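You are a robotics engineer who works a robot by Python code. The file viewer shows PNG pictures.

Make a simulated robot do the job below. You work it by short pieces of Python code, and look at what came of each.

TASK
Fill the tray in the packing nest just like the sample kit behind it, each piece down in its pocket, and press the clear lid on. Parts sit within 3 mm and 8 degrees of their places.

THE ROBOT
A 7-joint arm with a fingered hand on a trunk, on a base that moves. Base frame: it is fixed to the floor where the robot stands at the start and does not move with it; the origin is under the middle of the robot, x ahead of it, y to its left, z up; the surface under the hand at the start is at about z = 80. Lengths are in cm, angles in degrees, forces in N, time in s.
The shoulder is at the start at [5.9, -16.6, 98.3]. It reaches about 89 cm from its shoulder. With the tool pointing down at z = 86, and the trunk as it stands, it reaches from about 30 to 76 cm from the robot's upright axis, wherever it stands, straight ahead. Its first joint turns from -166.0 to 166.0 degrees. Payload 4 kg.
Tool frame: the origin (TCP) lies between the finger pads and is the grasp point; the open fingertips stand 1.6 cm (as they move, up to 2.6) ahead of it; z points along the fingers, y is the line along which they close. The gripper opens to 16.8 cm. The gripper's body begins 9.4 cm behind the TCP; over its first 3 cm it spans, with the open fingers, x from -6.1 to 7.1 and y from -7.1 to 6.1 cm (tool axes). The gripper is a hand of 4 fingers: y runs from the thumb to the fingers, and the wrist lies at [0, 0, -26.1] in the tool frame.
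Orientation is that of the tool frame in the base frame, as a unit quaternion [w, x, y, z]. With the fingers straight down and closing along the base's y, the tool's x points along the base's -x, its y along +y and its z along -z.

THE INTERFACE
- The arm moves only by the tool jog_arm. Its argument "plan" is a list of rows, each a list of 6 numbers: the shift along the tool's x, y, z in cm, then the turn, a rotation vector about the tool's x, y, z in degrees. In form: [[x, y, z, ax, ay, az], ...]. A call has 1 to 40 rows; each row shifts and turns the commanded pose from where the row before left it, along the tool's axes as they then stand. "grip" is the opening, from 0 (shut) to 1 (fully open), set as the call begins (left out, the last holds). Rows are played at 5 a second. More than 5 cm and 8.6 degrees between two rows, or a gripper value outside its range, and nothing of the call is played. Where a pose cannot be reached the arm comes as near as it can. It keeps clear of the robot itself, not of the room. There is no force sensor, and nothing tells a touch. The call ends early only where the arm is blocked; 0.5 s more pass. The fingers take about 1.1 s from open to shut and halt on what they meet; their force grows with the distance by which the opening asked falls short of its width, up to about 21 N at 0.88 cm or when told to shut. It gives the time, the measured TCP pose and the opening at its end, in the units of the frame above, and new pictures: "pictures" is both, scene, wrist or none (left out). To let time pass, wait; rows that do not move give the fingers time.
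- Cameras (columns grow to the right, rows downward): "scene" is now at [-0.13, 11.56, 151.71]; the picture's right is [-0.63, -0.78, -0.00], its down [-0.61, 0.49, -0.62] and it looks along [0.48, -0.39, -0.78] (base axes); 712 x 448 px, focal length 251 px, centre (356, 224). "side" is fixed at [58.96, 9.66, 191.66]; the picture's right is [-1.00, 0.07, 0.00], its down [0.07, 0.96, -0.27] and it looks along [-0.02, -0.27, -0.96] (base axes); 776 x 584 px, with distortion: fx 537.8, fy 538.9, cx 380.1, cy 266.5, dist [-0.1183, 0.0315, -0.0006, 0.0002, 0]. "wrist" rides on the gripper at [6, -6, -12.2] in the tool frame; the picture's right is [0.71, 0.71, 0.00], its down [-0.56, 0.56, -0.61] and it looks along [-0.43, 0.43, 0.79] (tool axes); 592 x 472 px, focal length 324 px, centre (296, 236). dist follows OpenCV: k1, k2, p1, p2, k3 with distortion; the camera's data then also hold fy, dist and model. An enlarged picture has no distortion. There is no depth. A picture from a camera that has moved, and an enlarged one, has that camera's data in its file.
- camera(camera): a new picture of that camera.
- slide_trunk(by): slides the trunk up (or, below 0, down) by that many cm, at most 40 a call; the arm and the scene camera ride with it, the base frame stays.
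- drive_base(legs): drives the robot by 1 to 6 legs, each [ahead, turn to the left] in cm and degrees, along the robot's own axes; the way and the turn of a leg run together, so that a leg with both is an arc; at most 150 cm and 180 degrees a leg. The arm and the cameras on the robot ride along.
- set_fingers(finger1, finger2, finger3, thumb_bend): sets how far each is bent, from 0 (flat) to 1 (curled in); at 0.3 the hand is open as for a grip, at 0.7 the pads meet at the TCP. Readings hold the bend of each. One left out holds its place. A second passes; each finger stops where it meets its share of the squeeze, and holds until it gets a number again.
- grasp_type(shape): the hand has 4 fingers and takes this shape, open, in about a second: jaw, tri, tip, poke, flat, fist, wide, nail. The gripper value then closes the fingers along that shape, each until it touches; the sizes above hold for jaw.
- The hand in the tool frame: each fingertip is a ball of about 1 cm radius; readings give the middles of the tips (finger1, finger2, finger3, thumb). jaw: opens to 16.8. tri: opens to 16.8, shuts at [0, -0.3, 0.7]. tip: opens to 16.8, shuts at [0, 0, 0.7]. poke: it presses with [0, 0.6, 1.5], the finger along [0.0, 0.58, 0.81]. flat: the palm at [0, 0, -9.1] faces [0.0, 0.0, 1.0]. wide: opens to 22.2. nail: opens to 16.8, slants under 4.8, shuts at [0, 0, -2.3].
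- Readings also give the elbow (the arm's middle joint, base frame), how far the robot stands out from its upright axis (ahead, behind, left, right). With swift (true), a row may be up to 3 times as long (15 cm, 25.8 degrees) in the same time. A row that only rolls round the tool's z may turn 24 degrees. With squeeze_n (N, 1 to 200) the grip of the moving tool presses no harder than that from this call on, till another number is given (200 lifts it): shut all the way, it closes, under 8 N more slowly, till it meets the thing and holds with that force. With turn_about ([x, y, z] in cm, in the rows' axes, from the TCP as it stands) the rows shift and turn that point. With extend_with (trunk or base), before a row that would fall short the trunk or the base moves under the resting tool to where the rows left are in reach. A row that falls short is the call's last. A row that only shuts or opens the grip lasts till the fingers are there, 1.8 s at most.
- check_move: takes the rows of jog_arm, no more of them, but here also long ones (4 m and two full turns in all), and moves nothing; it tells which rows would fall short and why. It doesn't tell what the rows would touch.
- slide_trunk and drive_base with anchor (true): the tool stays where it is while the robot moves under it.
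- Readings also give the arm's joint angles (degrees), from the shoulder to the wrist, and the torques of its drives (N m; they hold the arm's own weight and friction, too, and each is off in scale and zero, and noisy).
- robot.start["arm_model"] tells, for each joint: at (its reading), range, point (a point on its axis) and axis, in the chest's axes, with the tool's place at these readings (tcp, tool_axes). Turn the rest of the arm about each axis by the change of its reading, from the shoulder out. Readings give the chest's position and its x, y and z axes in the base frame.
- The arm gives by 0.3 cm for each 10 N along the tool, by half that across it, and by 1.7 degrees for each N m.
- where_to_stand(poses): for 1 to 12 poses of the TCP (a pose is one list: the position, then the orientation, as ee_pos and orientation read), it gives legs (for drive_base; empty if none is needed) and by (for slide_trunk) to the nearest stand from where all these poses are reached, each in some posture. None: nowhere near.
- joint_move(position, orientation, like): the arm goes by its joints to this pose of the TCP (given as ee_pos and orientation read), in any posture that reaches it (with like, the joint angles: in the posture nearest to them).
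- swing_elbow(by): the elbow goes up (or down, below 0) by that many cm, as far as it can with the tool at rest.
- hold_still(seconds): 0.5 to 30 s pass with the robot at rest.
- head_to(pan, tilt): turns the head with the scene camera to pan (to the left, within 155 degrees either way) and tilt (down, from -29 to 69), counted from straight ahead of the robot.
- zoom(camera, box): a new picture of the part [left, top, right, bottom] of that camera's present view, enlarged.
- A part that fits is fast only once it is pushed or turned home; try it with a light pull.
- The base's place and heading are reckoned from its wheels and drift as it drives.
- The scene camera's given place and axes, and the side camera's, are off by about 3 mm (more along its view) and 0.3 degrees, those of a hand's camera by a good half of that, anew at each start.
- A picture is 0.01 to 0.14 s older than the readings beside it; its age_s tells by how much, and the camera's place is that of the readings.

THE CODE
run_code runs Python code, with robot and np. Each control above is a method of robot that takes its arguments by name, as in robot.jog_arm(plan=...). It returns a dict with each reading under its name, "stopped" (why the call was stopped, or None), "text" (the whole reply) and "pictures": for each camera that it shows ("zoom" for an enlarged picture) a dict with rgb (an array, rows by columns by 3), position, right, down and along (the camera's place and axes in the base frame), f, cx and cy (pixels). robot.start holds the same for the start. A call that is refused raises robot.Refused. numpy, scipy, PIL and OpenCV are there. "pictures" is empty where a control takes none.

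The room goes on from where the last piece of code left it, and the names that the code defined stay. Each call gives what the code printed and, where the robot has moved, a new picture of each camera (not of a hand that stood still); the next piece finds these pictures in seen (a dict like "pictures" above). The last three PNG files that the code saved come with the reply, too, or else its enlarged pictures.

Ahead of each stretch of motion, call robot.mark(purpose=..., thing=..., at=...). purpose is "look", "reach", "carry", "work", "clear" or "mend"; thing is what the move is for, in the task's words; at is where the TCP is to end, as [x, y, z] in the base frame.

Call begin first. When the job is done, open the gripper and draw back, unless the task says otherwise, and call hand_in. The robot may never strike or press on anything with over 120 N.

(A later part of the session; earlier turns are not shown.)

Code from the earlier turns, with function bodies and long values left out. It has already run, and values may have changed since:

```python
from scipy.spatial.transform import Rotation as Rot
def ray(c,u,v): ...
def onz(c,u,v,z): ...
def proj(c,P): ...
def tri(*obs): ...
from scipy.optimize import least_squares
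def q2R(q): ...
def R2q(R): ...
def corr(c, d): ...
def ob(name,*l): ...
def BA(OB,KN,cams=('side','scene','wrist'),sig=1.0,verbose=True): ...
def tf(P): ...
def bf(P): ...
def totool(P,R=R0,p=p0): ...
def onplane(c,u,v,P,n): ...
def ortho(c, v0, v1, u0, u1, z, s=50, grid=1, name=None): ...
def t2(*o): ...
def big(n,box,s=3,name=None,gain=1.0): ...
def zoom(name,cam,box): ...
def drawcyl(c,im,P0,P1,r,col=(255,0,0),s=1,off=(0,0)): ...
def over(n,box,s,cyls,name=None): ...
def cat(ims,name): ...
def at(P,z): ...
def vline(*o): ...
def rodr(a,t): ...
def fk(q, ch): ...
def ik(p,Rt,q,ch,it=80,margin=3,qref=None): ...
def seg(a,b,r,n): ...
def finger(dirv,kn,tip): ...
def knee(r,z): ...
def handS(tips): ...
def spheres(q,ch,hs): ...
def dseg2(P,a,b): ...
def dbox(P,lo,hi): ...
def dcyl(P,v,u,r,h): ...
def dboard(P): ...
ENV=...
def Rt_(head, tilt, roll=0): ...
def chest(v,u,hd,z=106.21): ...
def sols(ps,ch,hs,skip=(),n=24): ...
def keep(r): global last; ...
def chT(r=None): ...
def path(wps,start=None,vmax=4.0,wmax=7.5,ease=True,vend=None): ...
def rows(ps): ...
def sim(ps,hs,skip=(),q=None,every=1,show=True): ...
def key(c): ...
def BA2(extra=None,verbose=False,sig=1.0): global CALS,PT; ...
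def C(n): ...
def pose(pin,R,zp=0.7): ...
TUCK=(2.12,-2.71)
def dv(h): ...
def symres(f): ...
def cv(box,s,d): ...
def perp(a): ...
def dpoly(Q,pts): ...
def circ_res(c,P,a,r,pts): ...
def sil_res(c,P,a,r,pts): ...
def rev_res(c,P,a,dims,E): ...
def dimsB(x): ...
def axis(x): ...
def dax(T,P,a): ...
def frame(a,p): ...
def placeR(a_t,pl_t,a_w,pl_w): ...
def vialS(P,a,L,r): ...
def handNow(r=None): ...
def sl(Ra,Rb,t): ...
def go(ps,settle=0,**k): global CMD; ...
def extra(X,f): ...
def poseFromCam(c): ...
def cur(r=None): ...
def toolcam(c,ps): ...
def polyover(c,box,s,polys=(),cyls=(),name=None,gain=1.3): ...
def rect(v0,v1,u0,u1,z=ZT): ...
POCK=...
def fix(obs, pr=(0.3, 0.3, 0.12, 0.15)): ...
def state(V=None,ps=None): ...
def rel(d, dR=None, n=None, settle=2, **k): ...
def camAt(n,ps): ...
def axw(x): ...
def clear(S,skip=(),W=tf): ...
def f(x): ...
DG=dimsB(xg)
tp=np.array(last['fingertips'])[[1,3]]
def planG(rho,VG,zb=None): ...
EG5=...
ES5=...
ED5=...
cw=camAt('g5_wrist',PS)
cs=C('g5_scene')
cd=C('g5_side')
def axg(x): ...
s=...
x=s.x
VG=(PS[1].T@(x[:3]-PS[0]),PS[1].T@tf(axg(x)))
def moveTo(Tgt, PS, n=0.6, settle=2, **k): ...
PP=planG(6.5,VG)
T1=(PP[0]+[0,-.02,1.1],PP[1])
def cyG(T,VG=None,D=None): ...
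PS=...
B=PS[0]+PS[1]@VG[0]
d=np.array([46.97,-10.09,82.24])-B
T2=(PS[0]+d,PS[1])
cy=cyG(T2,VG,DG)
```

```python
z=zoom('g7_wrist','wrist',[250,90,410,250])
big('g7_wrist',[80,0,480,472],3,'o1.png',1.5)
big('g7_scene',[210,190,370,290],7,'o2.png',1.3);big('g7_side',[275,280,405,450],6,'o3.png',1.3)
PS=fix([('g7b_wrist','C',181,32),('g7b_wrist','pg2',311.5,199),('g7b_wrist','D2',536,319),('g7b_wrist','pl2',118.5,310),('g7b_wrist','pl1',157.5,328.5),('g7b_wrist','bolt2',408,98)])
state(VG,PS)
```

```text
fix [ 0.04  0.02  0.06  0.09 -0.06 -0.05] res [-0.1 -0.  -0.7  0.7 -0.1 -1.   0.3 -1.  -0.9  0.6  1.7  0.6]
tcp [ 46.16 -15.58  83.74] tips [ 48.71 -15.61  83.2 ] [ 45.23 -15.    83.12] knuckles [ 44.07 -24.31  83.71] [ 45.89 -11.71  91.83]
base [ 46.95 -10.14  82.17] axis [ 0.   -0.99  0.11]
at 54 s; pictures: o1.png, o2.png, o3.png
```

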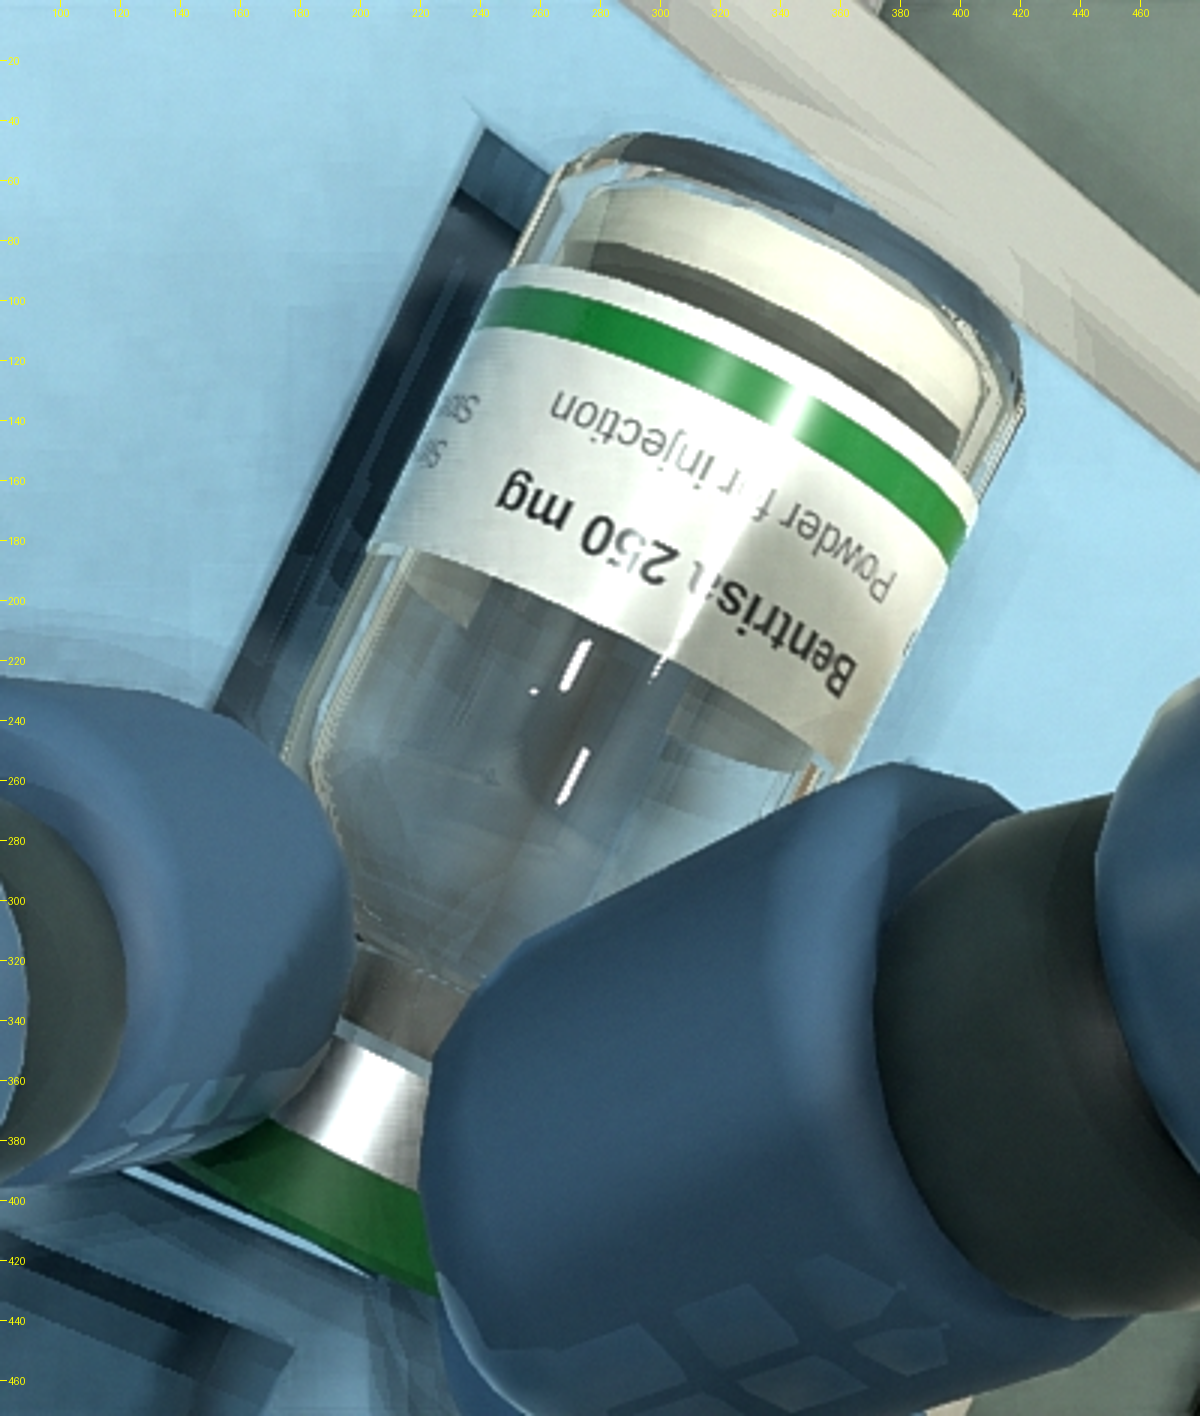

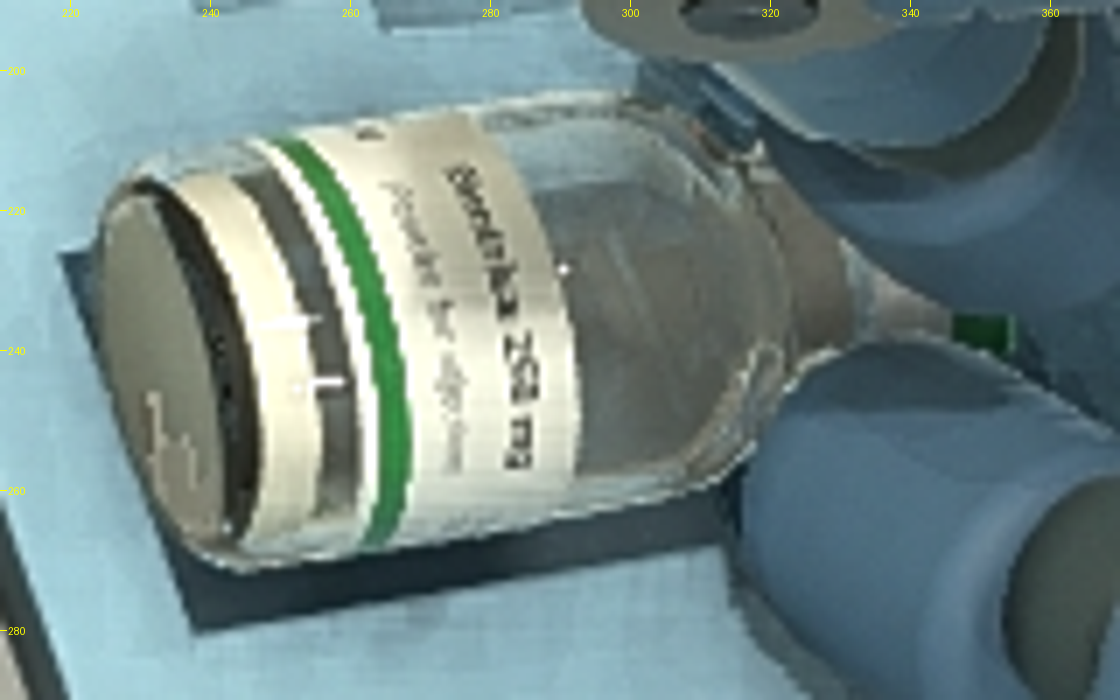

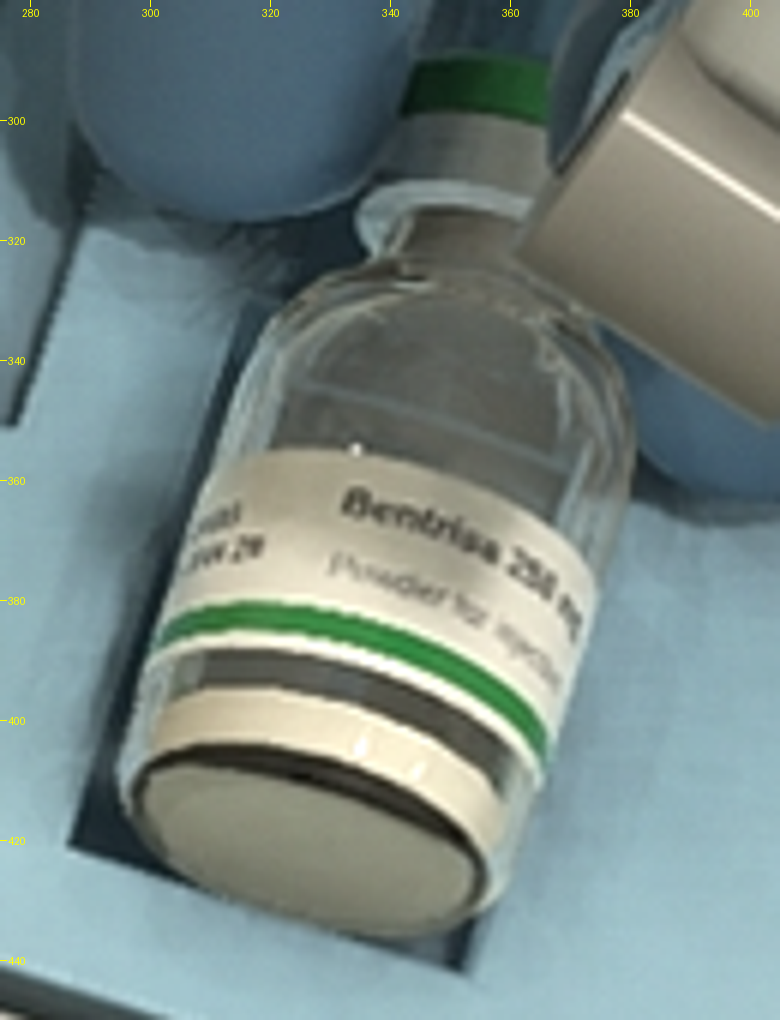

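```python
EG7=cv([80,0],3,dict(top=[(170,1162),(300,1235),(432,1296)],capl=[(275,1120),(350,1158),(418,1192)],base=[(610,137),(660,134),(740,152),(840,198),(930,255),(1000,325)],st=[(480,330),(530,326),(620,350),(720,392),(820,452),(900,515),(948,565)],lab=[(385,543),(450,555),(550,595),(650,650),(750,712),(830,765)],sil=[(530,215),(420,440),(320,650),(1000,465),(930,605),(850,770)]))
ES7=cv([210,190],7,dict(st=[(298,140),(350,200),(390,310),(412,430),(395,535)],lab=[(490,130),(540,220),(572,330),(578,450)],sil=[(200,150),(400,112),(560,97),(330,557),(480,530),(650,500)],base=[(110,200),(97,270),(110,390),(150,505),(200,560)]))
ED7=cv([275,280],6,dict(st=[(170,622),(240,601),(340,608),(440,645),(520,700)],lab=[(230,460),(320,450),(420,470),(520,515),(585,570)],base=[(122,800),(170,870),(260,918),(380,938),(470,920)],sil=[(200,490),(140,700),(612,550),(535,810)]))
cw=camAt('g7_wrist',PS);cs=C('g7_scene');cd=C('g7_side')
for w0_,w in((1,0),(0,1),(1,2)):
    s=least_squares(lambda x:np.r_[w0_*rev_res(cw,bf(x[:3]),axg(x),DG,EG7),w*rev_res(cs,bf(x[:3]),axg(x),DG,ES7),w*rev_res(cd,bf(x[:3]),axg(x),DG,ED7)],[47,-10.1,83.2,0,0],loss='soft_l1');print(s.x,s.fun.std())
x=s.x;VG=(PS[1].T@(x[:3]-PS[0]),PS[1].T@tf(axg(x)))
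robot.mark(purpose='mend',thing='green vial',at=list(bf(PS[0]).round(1)))
pin=PS[1]@tp.mean(0);p,R=CMD
def rotW(v): return Rot.from_rotvec(np.radians(v)).as_matrix()
ang_=6.0-x[3];Rr=rotW([-ang_,0,0]);p1=p+[0,-.27,.03];p2=p1+pin-Rr@pin
r=go(path([(p1,R),(p1+(p2-p1)*.01,R),(p2,Rr@R)],start=CMD,vmax=.15,wmax=2.2),settle=1)
z=zoom('g8b_wrist','wrist',[180,20,430,220]);z=zoom('g8_scene','scene',[378,245,498,320]);z=zoom('g8_side','side',[405,150,535,265])
T2=(PS[0]+p2-p,Rr@PS[1]);cy=cyG(T2,VG,DG);state(VG,T2)
polyover(camAt('g8b_wrist',T2),[0,0,592,472],2,POCK,cy,'o2.png')
cat([polyover(C('g8_scene'),[190,170,370,300],4,POCK,cy),polyover(C('g8_side'),[260,280,420,460],4,POCK,cy)],'o3.png')
```

```text
[ 46.91 -10.15  83.14  -1.4   -0.88] 0.8287777356239147
[ 46.91 -10.12  83.1   -2.72   0.87] 0.5356147875352986
[ 46.93 -10.13  83.09  -1.49  -0.38] 1.5985547933867954
t 56.1 stopped: None pos [36.33, -32.71, 83.83] q [87.9, -79.6, 14.1, 138.9, -28.4, 19.2, 0.8] gap 2.55
at [ 46.   -15.75  83.81] err [-0.34  0.26 -0.08] [-0.27  0.42  0.08] chest z 105.49
tcp [ 46.16 -15.78  83.8 ] tips [ 48.71 -15.87  83.27] [ 45.23 -15.28  83.11] knuckles [ 44.07 -24.43  84.91] [ 45.89 -10.88  91.31]
base [ 46.93 -10.46  82.44] axis [-0.01 -0.99  0.1 ]
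at 56 s; pictures: scene, wrist, side, o2.png, o3.png
```

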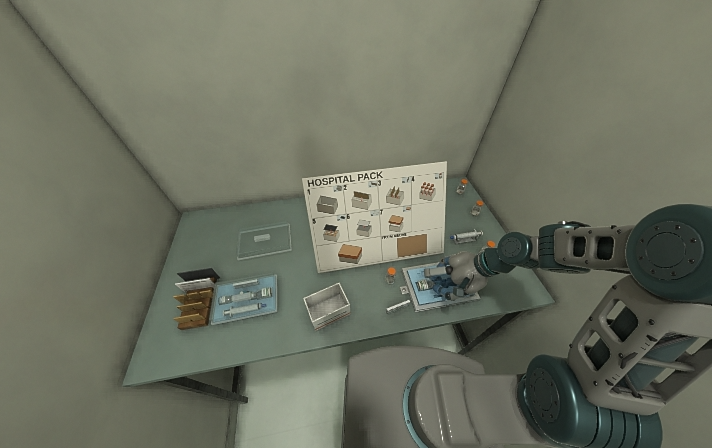

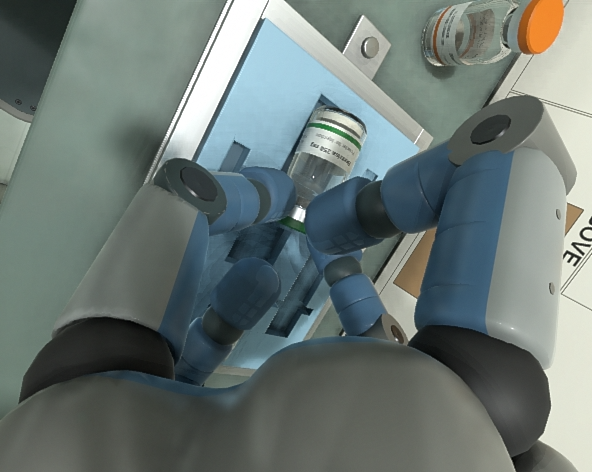

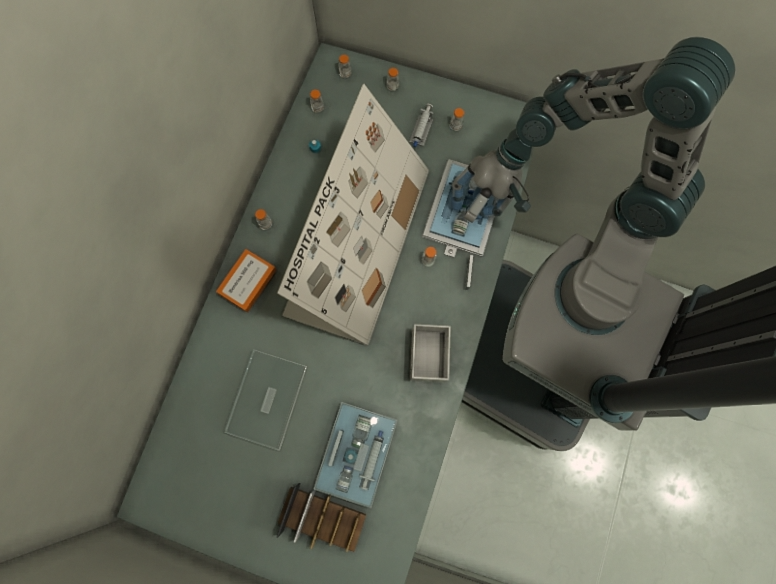

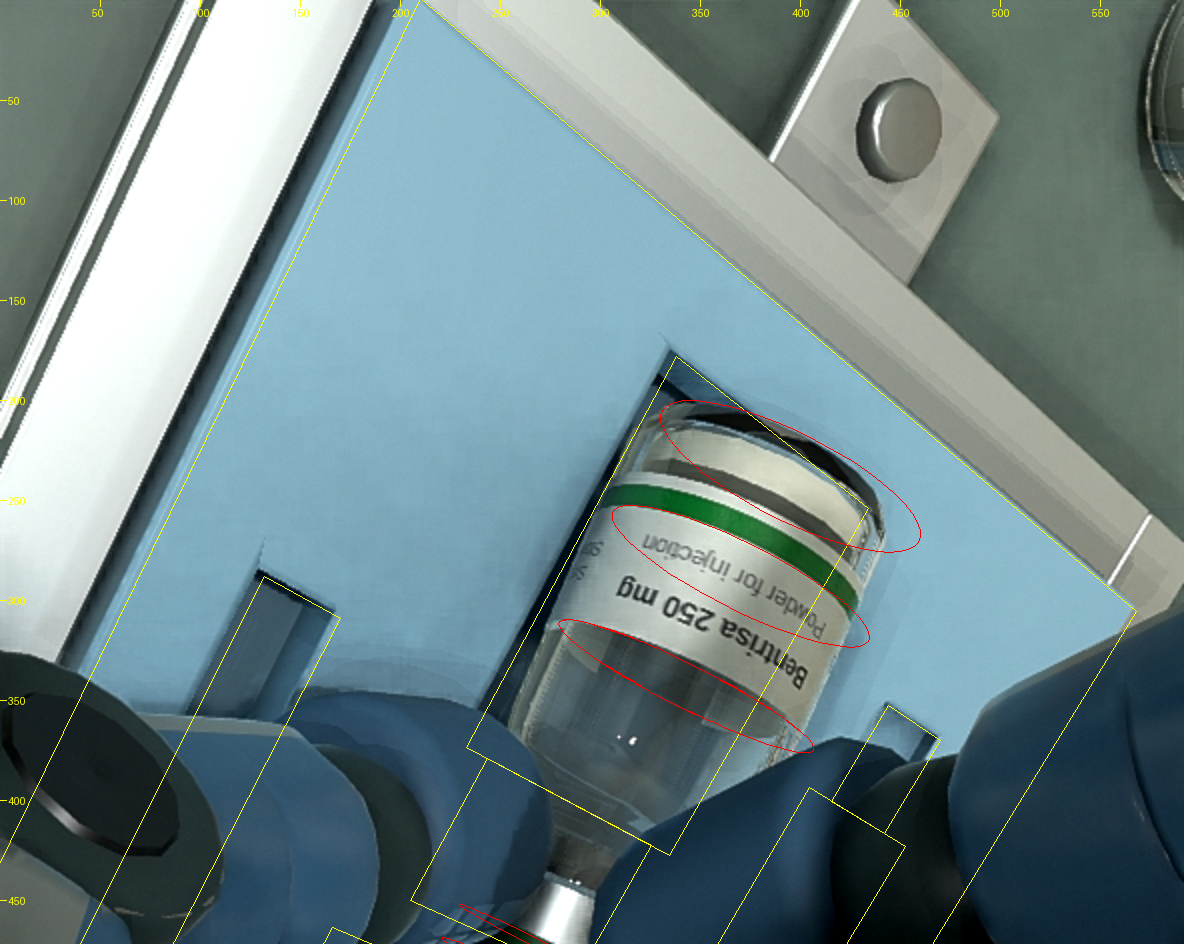

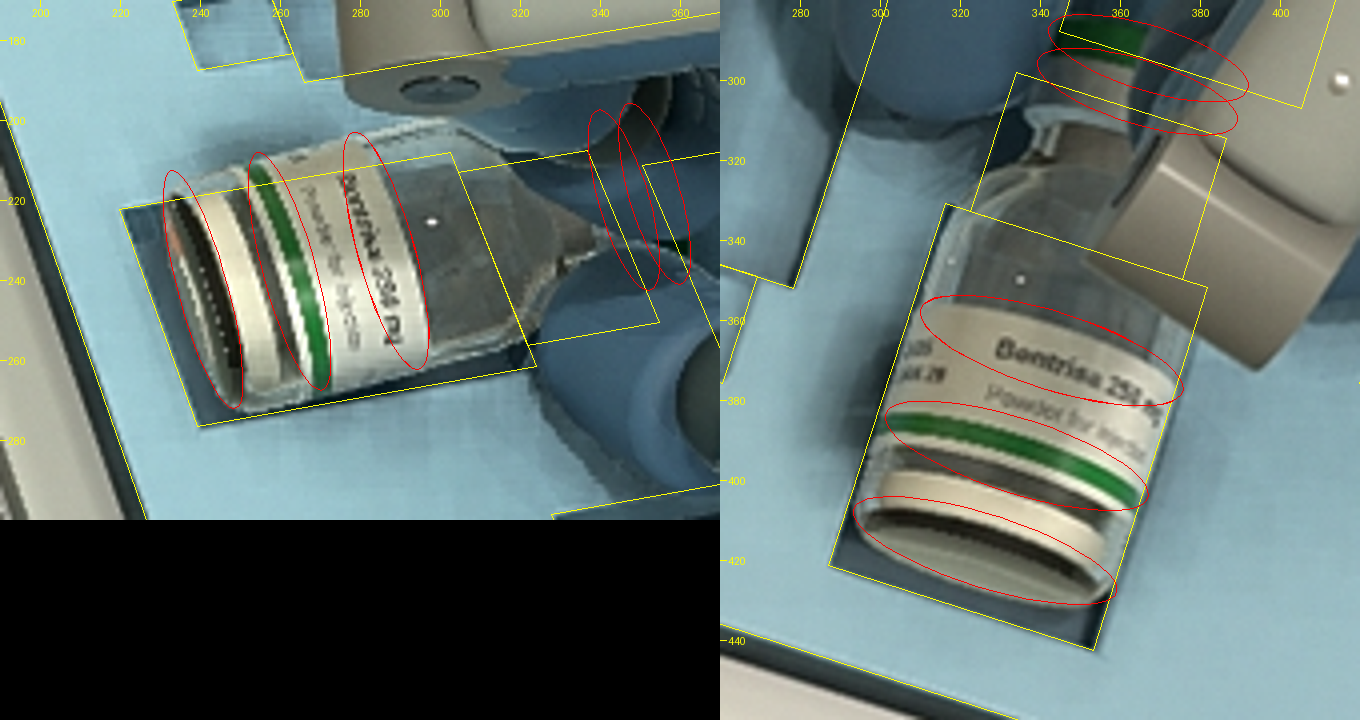

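```python
robot.mark(purpose='carry',thing='green vial',at=list(bf(T2[0]+[0,.4,-.1]).round(1)))
r=rel([0,.42,-.10],n=.2,settle=2)
z=zoom('g9b_wrist','wrist',[180,20,430,220]);z=zoom('g9_scene','scene',[378,245,498,320]);z=zoom('g9_side','side',[405,150,535,265])
T3=(T2[0]+[0,.42,-.1],T2[1]);cy=cyG(T3,VG,DG);state(VG,T3)
polyover(camAt('g9b_wrist',T3),[0,0,592,472],2,POCK,cy,'o2.png')
cat([polyover(C('g9_scene'),[190,170,370,300],4,POCK,cy),polyover(C('g9_side'),[260,280,420,460],4,POCK,cy)],'o3.png')
```

```text
t 57.4 stopped: None pos [36.46, -32.44, 83.88] q [91.6, -84.5, 15.1, 136.2, -28.5, 20.2, 2.6] gap 2.62
at [ 46.09 -15.53  83.77] err [-0.25  0.06 -0.03] [-0.26  0.51  0.08] chest z 105.21
tcp [ 46.16 -15.36  83.7 ] tips [ 48.88 -15.46  83.06] [ 45.36 -14.8   82.92] knuckles [ 44.07 -24.01  84.81] [ 45.89 -10.46  91.21]
base [ 46.93 -10.04  82.34] axis [-0.01 -0.99  0.1 ]
at 57 s; pictures: scene, wrist, side, o2.png, o3.png
```

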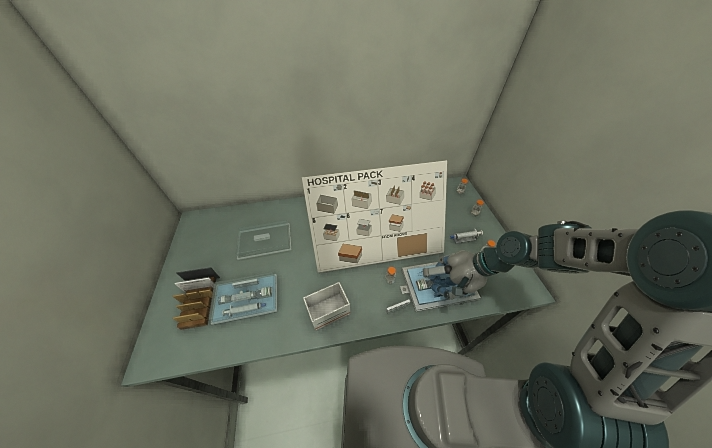

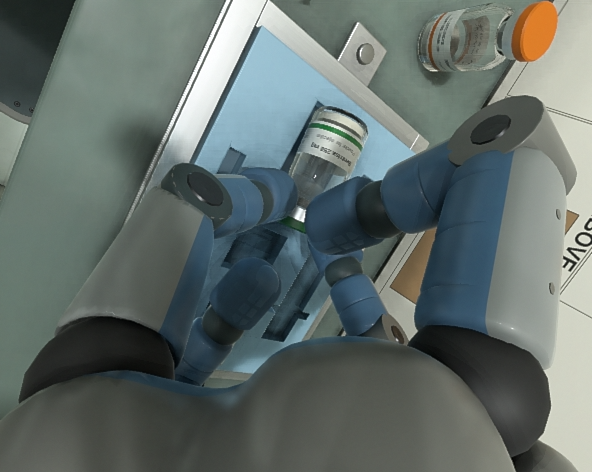

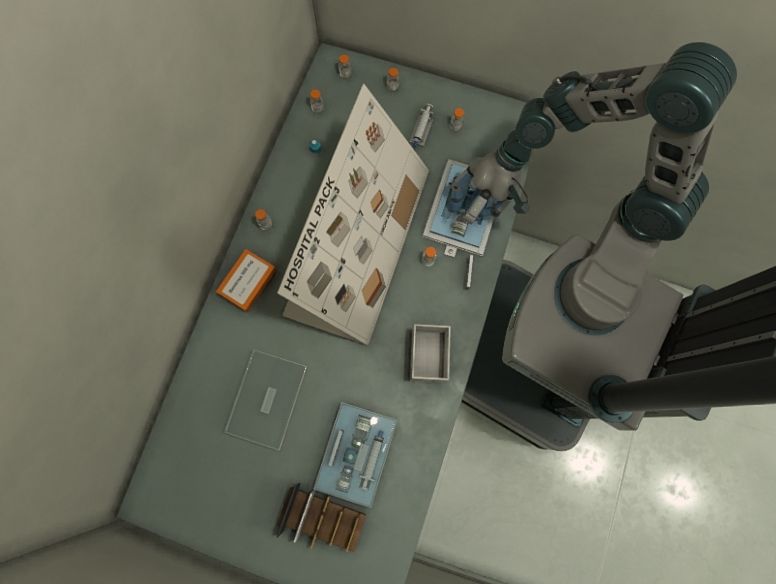

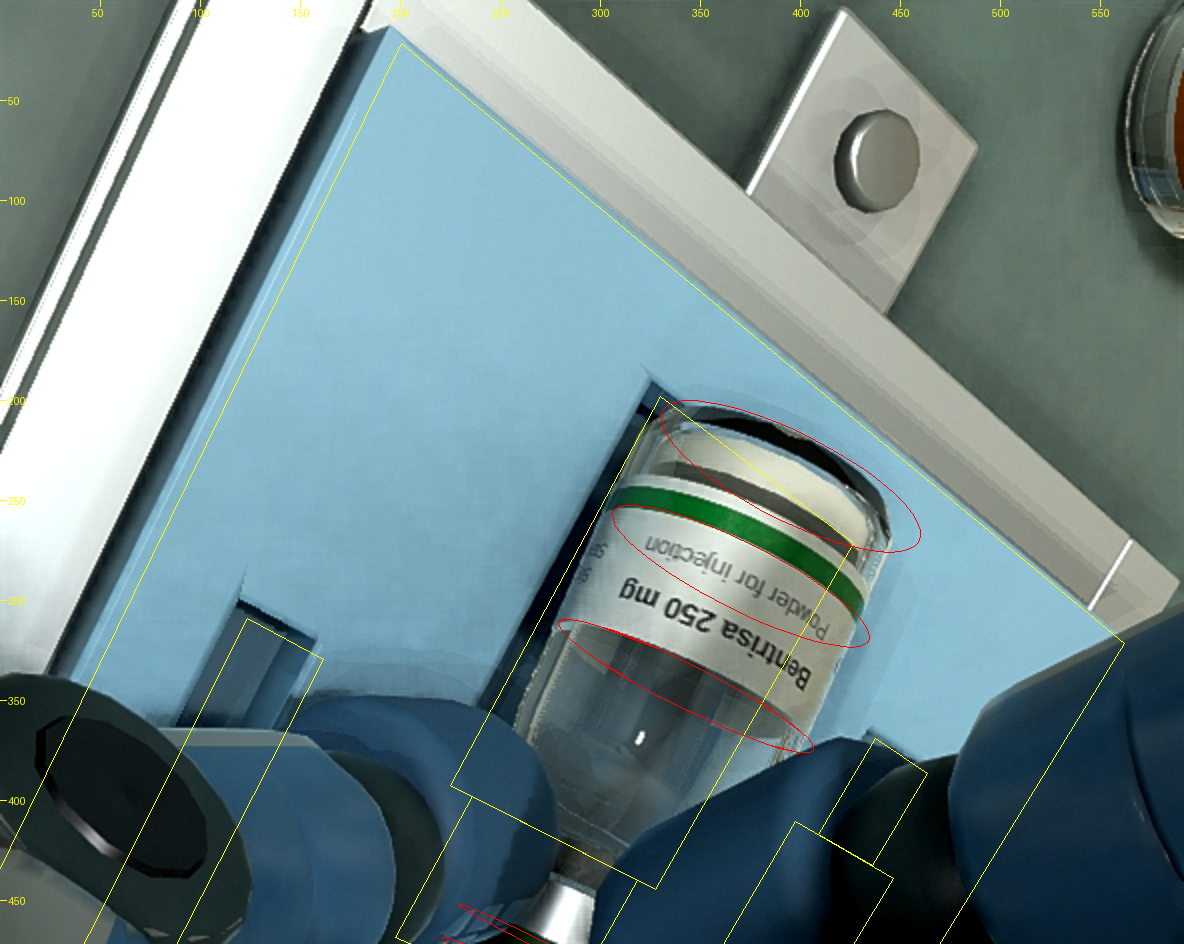

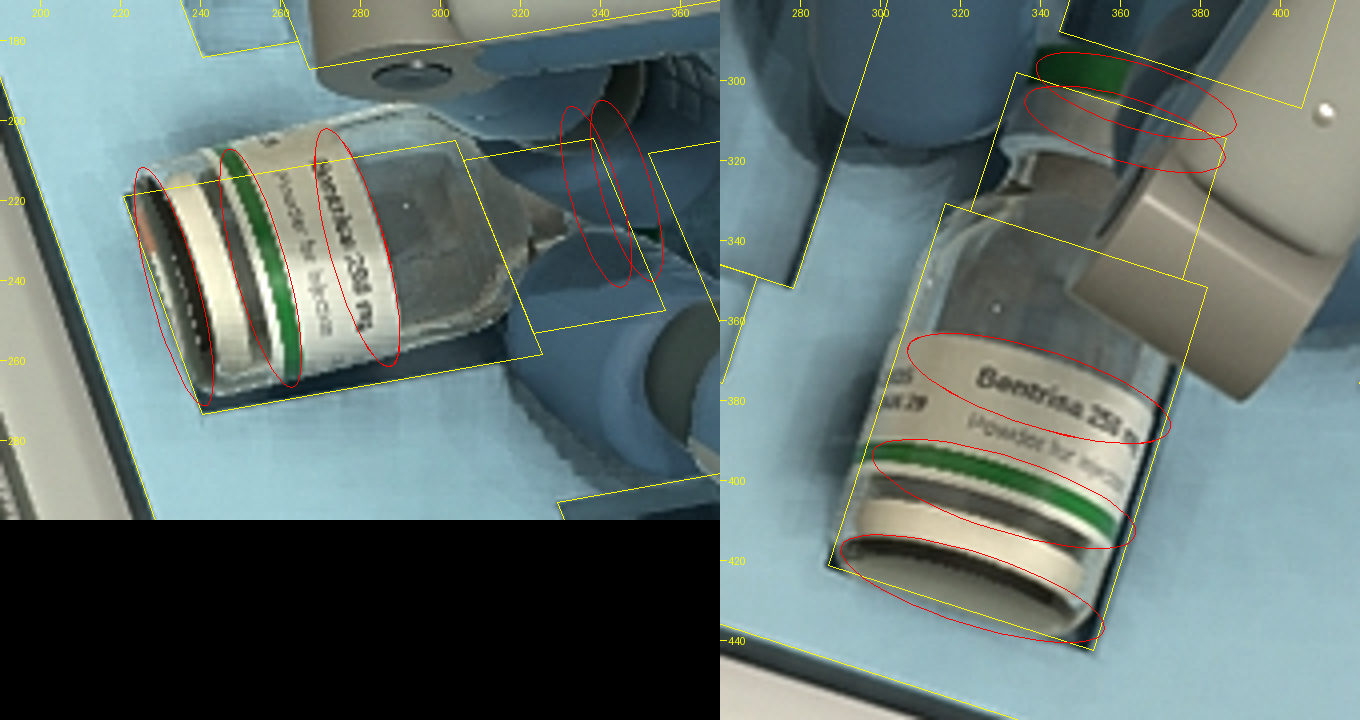

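```python
r=rel([-.22,-.04,.03],n=.25,settle=1)
robot.mark(purpose='clear',thing='green vial',at=list(bf([47,-16,90]).round(1)))
r=keep(robot.set_fingers(finger2=0.59,thumb_bend=0.62));print(r['fingertips'])
z=zoom('g10b_wrist','wrist',[180,70,430,270]);z=zoom('g10_scene','scene',[378,245,498,320]);z=zoom('g10_side','side',[405,150,535,265])
big('g10b_wrist',[0,0,592,472],2,'o2.png')
cat([polyover(C('g10_scene'),[190,170,370,300],4,POCK,[]),polyover(C('g10_side'),[260,280,420,460],4,POCK,[])],'o3.png')
```

```text
t 58.0 stopped: None pos [36.3, -32.19, 83.79] q [91.8, -84.6, 14.8, 136.6, -28.5, 20.0, 2.4] gap 2.63
at [ 46.02 -15.36  83.88] err [-0.1   0.27  0.06] [-0.06  0.23  0.21] chest z 105.22
t 59.2 stopped: None pos [36.39, -32.12, 83.74] q [91.8, -84.7, 15.0, 136.8, -28.4, 19.9, 2.3] gap 2.71
[[2.13, 0.0, -2.71], [0.03, 2.99, 1.19], [-2.1, 0.01, -2.71], [0.01, -1.85, 0.42]]
at 59 s; pictures: scene, wrist, side, o2.png, o3.png
```

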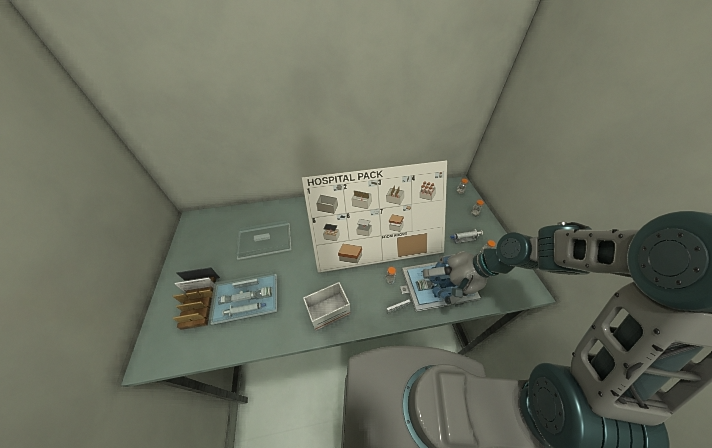

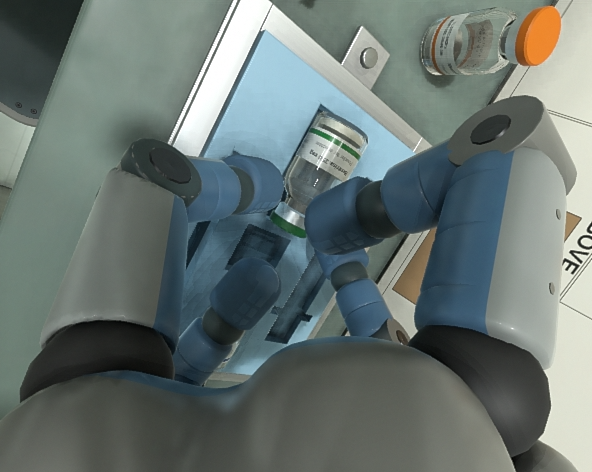

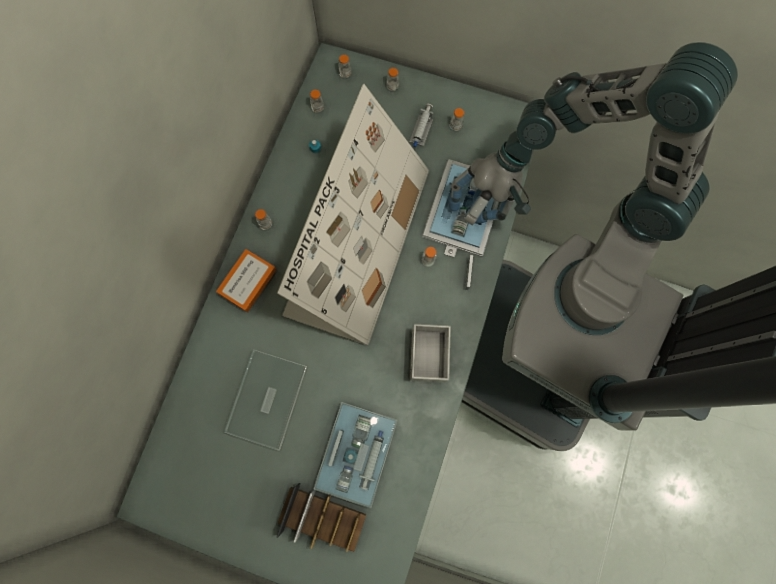

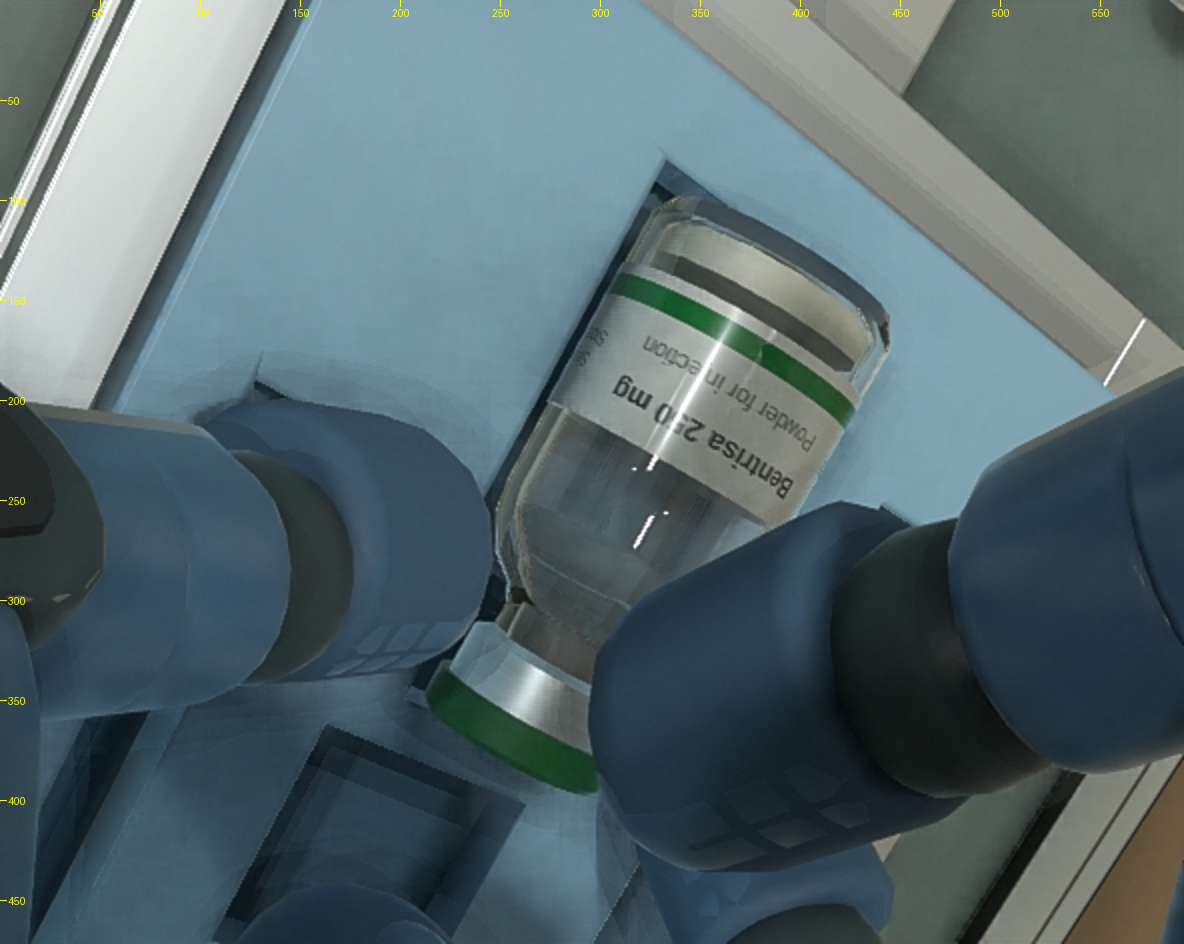

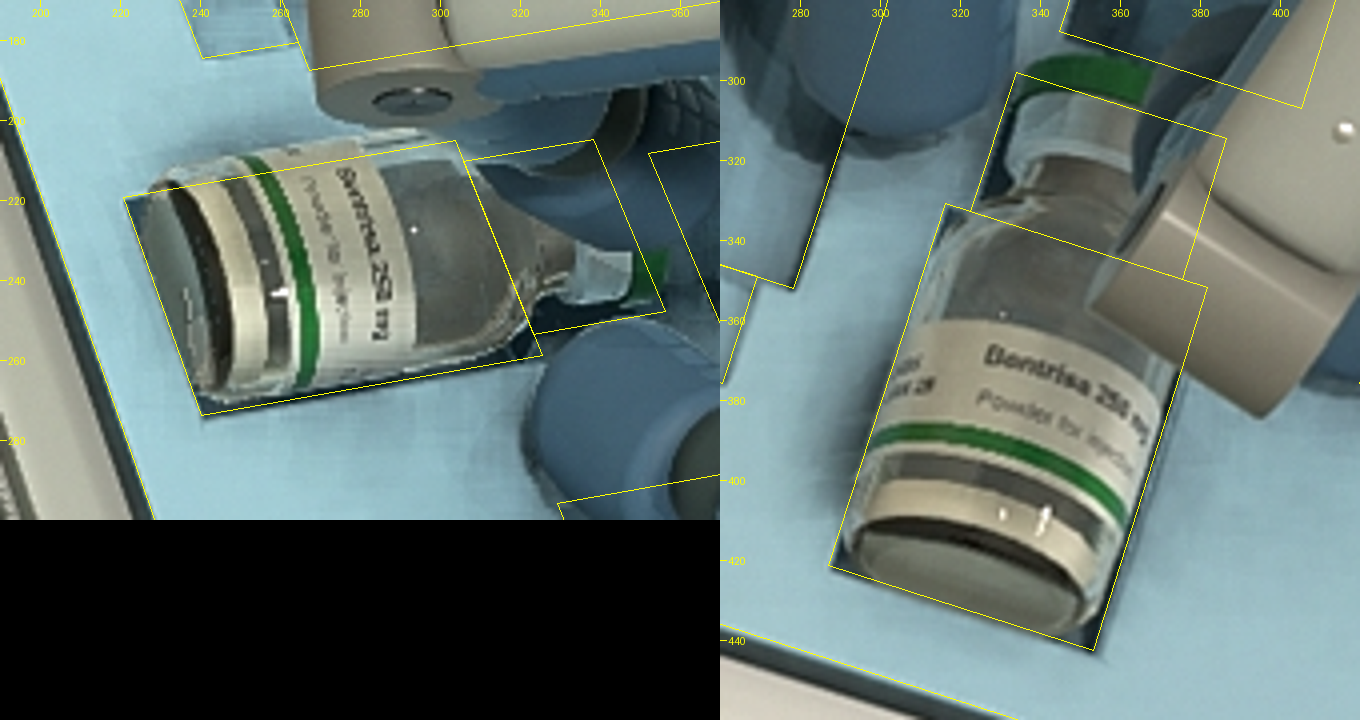

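```python
ENV.pop('green');ENV['greenIn']=lambda P:dseg2(P,(47.27,-11.5,82.1),(47.27,-15,82.1))-1.45
RS=Rt_(-90,0);print(RS)
pinS=np.array([62.31,-33.7,81.95]);off=np.array([.2,-.25,.1])
TS=pose(pinS,RS,.88)
robot.mark(purpose='reach',thing='syringe',at=list(bf(TS[0]).round(1)))
p,R=CMD
W=[(p+[0,0,3],R),(np.array([52,-25,93.5]),sl(R,RS,.55)),(np.array([60.5,-33.7,92]),RS),(TS[0]+off+[0,0,4.0],RS)]
ps=path(W,start=CMD,vmax=3.5,wmax=8);HS=handS([TUCK,(3.5,.8),TUCK,(2.8,.8)]);HS[-1]=[6,-6,-12.2,1.3];q=sim(ps,HS,skip=('tray','greenIn'),every=1)
sim(path([TS],start=ps[-1]),HS,q=q)
t=robot.check_move(plan=rows(ps))['text'];print(t)
```

```text
[[-0.  1.  0.]
 [ 1.  0.  0.]
 [ 0.  0. -1.]]
0 [ 46.12 -15.63  83.83] True [ 92. -84.  15. 137. -29.  20.   2.] (11.49, 'blueIn') [(1.43, 'blueIn'), (1.44, 'table')]
1 [ 46.12 -15.63  85.32] True [ 92. -84.  12. 136. -29.  23.   4.] (12.93, 'blueIn') [(2.73, 'blueIn'), (2.93, 'table')]
2 [ 46.42 -16.16  88.5 ] True [ 91. -84.   6. 134. -29.  31.   7.] (16.21, 'blueIn') [(5.89, 'blueIn'), (6.13, 'table')]
3 [ 47.65 -18.28  90.72] True [ 89. -82.   5. 128. -27.  40.   8.] (15.93, 'wallR') [(6.25, 'blueIn'), (8.38, 'table')]
4 [ 49.17 -20.79  92.27] True [ 86. -79.   6. 121. -26.  47.   7.] (14.96, 'wallR') [(6.9, 'blueIn'), (8.59, 'board')]
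5 [ 50.88 -23.44  93.28] True [ 84. -76.   8. 115. -24.  52.   4.] (13.84, 'wallR') [(7.59, 'board'), (8.0, 'blueIn')]
6 [ 52.85 -26.09  93.48] True [ 81. -73.  12. 108. -20.  57.   0.] (12.56, 'wallR') [(6.51, 'board'), (8.87, 'blueIn')]
7 [ 54.94 -28.67  93.31] True [ 78. -70.  16. 102. -16.  60.  -4.] (11.1, 'wallR') [(6.3, 'board'), (8.6, 'or1')]
8 [ 57.14 -31.14  92.99] True [ 75. -67.  21.  96. -11.  62.  -9.] (9.76, 'wallR') [(6.4, 'or1'), (7.18, 'board')]
9 [ 59.58 -33.29  92.38] True [ 72. -64.  25.  90.  -4.  65. -15.] (9.04, 'wallR') [(5.03, 'or1'), (5.79, 'board')]
10 [ 61.63 -33.88  90.13] True [ 69. -63.  30.  87.  -0.  63. -18.] (9.17, 'wallR') [(3.39, 'board'), (3.64, 'or1')]
11 [ 62.28 -33.94  87.9 ] True [ 68. -63.  33.  87.  -0.  60. -18.] (8.88, 'board') [(2.28, 'board'), (2.82, 'or1')]
12 [ 62.51 -33.95  86.93] True [ 68. -63.  35.  87.  -0.  59. -18.] (8.49, 'board') [(1.95, 'board'), (2.55, 'or1')]
0 [ 62.51 -33.95  86.93] True [ 68. -63.  35.  87.  -0.  59. -18.] (8.49, 'board') [(1.95, 'board'), (2.55, 'or1')]
1 [ 62.41 -33.83  84.88] True [ 69. -63.  37.  88.  -0.  56. -18.] (7.89, 'board') [(1.54, 'board'), (1.71, 'or1')]
2 [ 62.31 -33.7   82.83] True [ 69. -64.  39.  89.  -0.  53. -18.] (7.33, 'board') [(0.83, 'table'), (0.9, 'syr')]
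every row is in reach
fingertips at the last pose, as now bent (base frame): [[45.2, -53.4, 89.5], [47.1, -56.5, 85.6], [43.6, -57.3, 89.5], [42.5, -54.6, 86.4]]
at 59 s; pictures: scene, wrist, side
```

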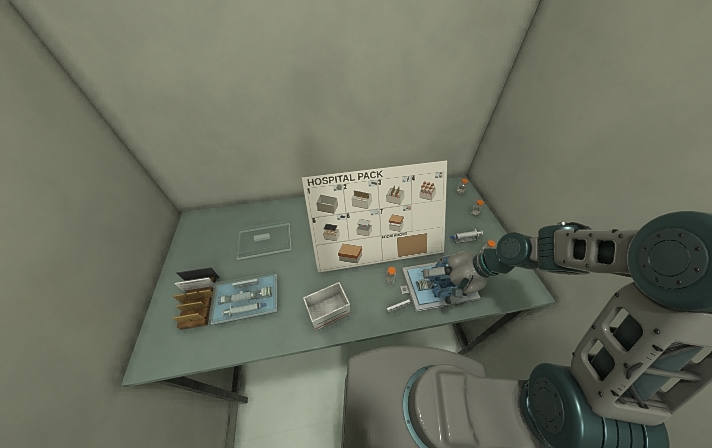

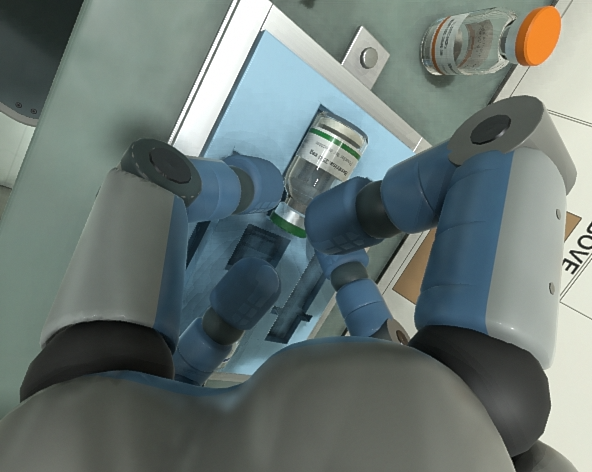

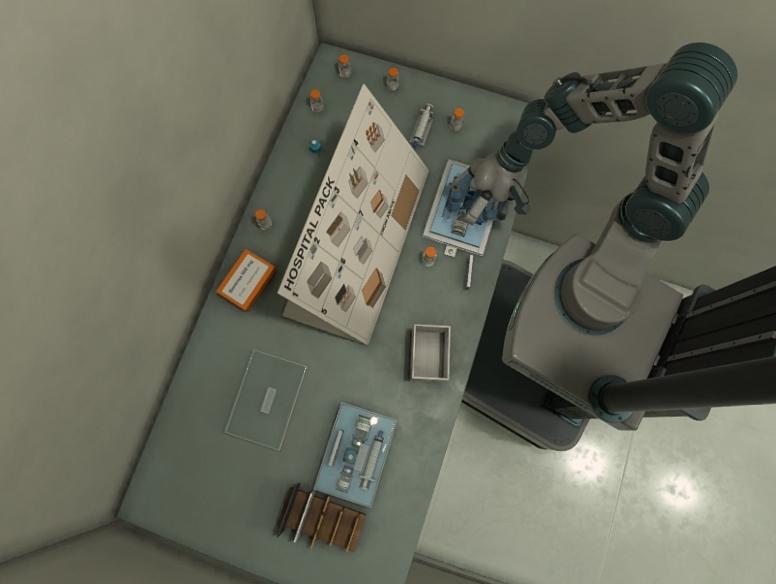

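```python
z=zoom('sy2_side','side',[360,80,490,170]);z=zoom('sy2_scene','scene',[410,200,529,275])
r=go(ps)
r=keep(robot.set_fingers(finger2=0.625,thumb_bend=0.625));print(r['fingertips'])
z=zoom('sy3_wrist','wrist',[170,10,480,400])
big('sy2_side',[300,130,480,430],4,'o1.png',1.4);big('sy2_scene',[240,160,460,290],5,'o2.png',1.4)
cy=[(np.array([62.35,-27.45,81.6]),np.array([62.34,-28.75,81.6]),.4),(np.array([62.34,-29.3,81.62]),np.array([62.3,-36.5,81.62]),.8)]
polyover(C('sy3_wrist'),[100,0,500,472],3,[],cy,'o3.png')
```

```text
t 62.0 stopped: None pos [44.12, -55.37, 86.8] q [67.4, -62.0, 34.8, 88.0, 0.0, 57.6, -18.0] gap 3.3
at [ 62.25 -33.54  86.86] err [-0.26  0.41 -0.07] [-0.07  0.38 -0.02] chest z 105.94
t 62.9 stopped: None pos [44.09, -55.36, 86.82] q [67.5, -62.1, 34.7, 88.1, 0.0, 57.5, -18.0] gap 3.3
[[2.13, 0.0, -2.71], [0.03, 2.76, 0.74], [-2.1, 0.01, -2.71], [0.04, -2.75, 0.77]]
at 63 s; pictures: scene, wrist, side, o1.png, o2.png, o3.png
```

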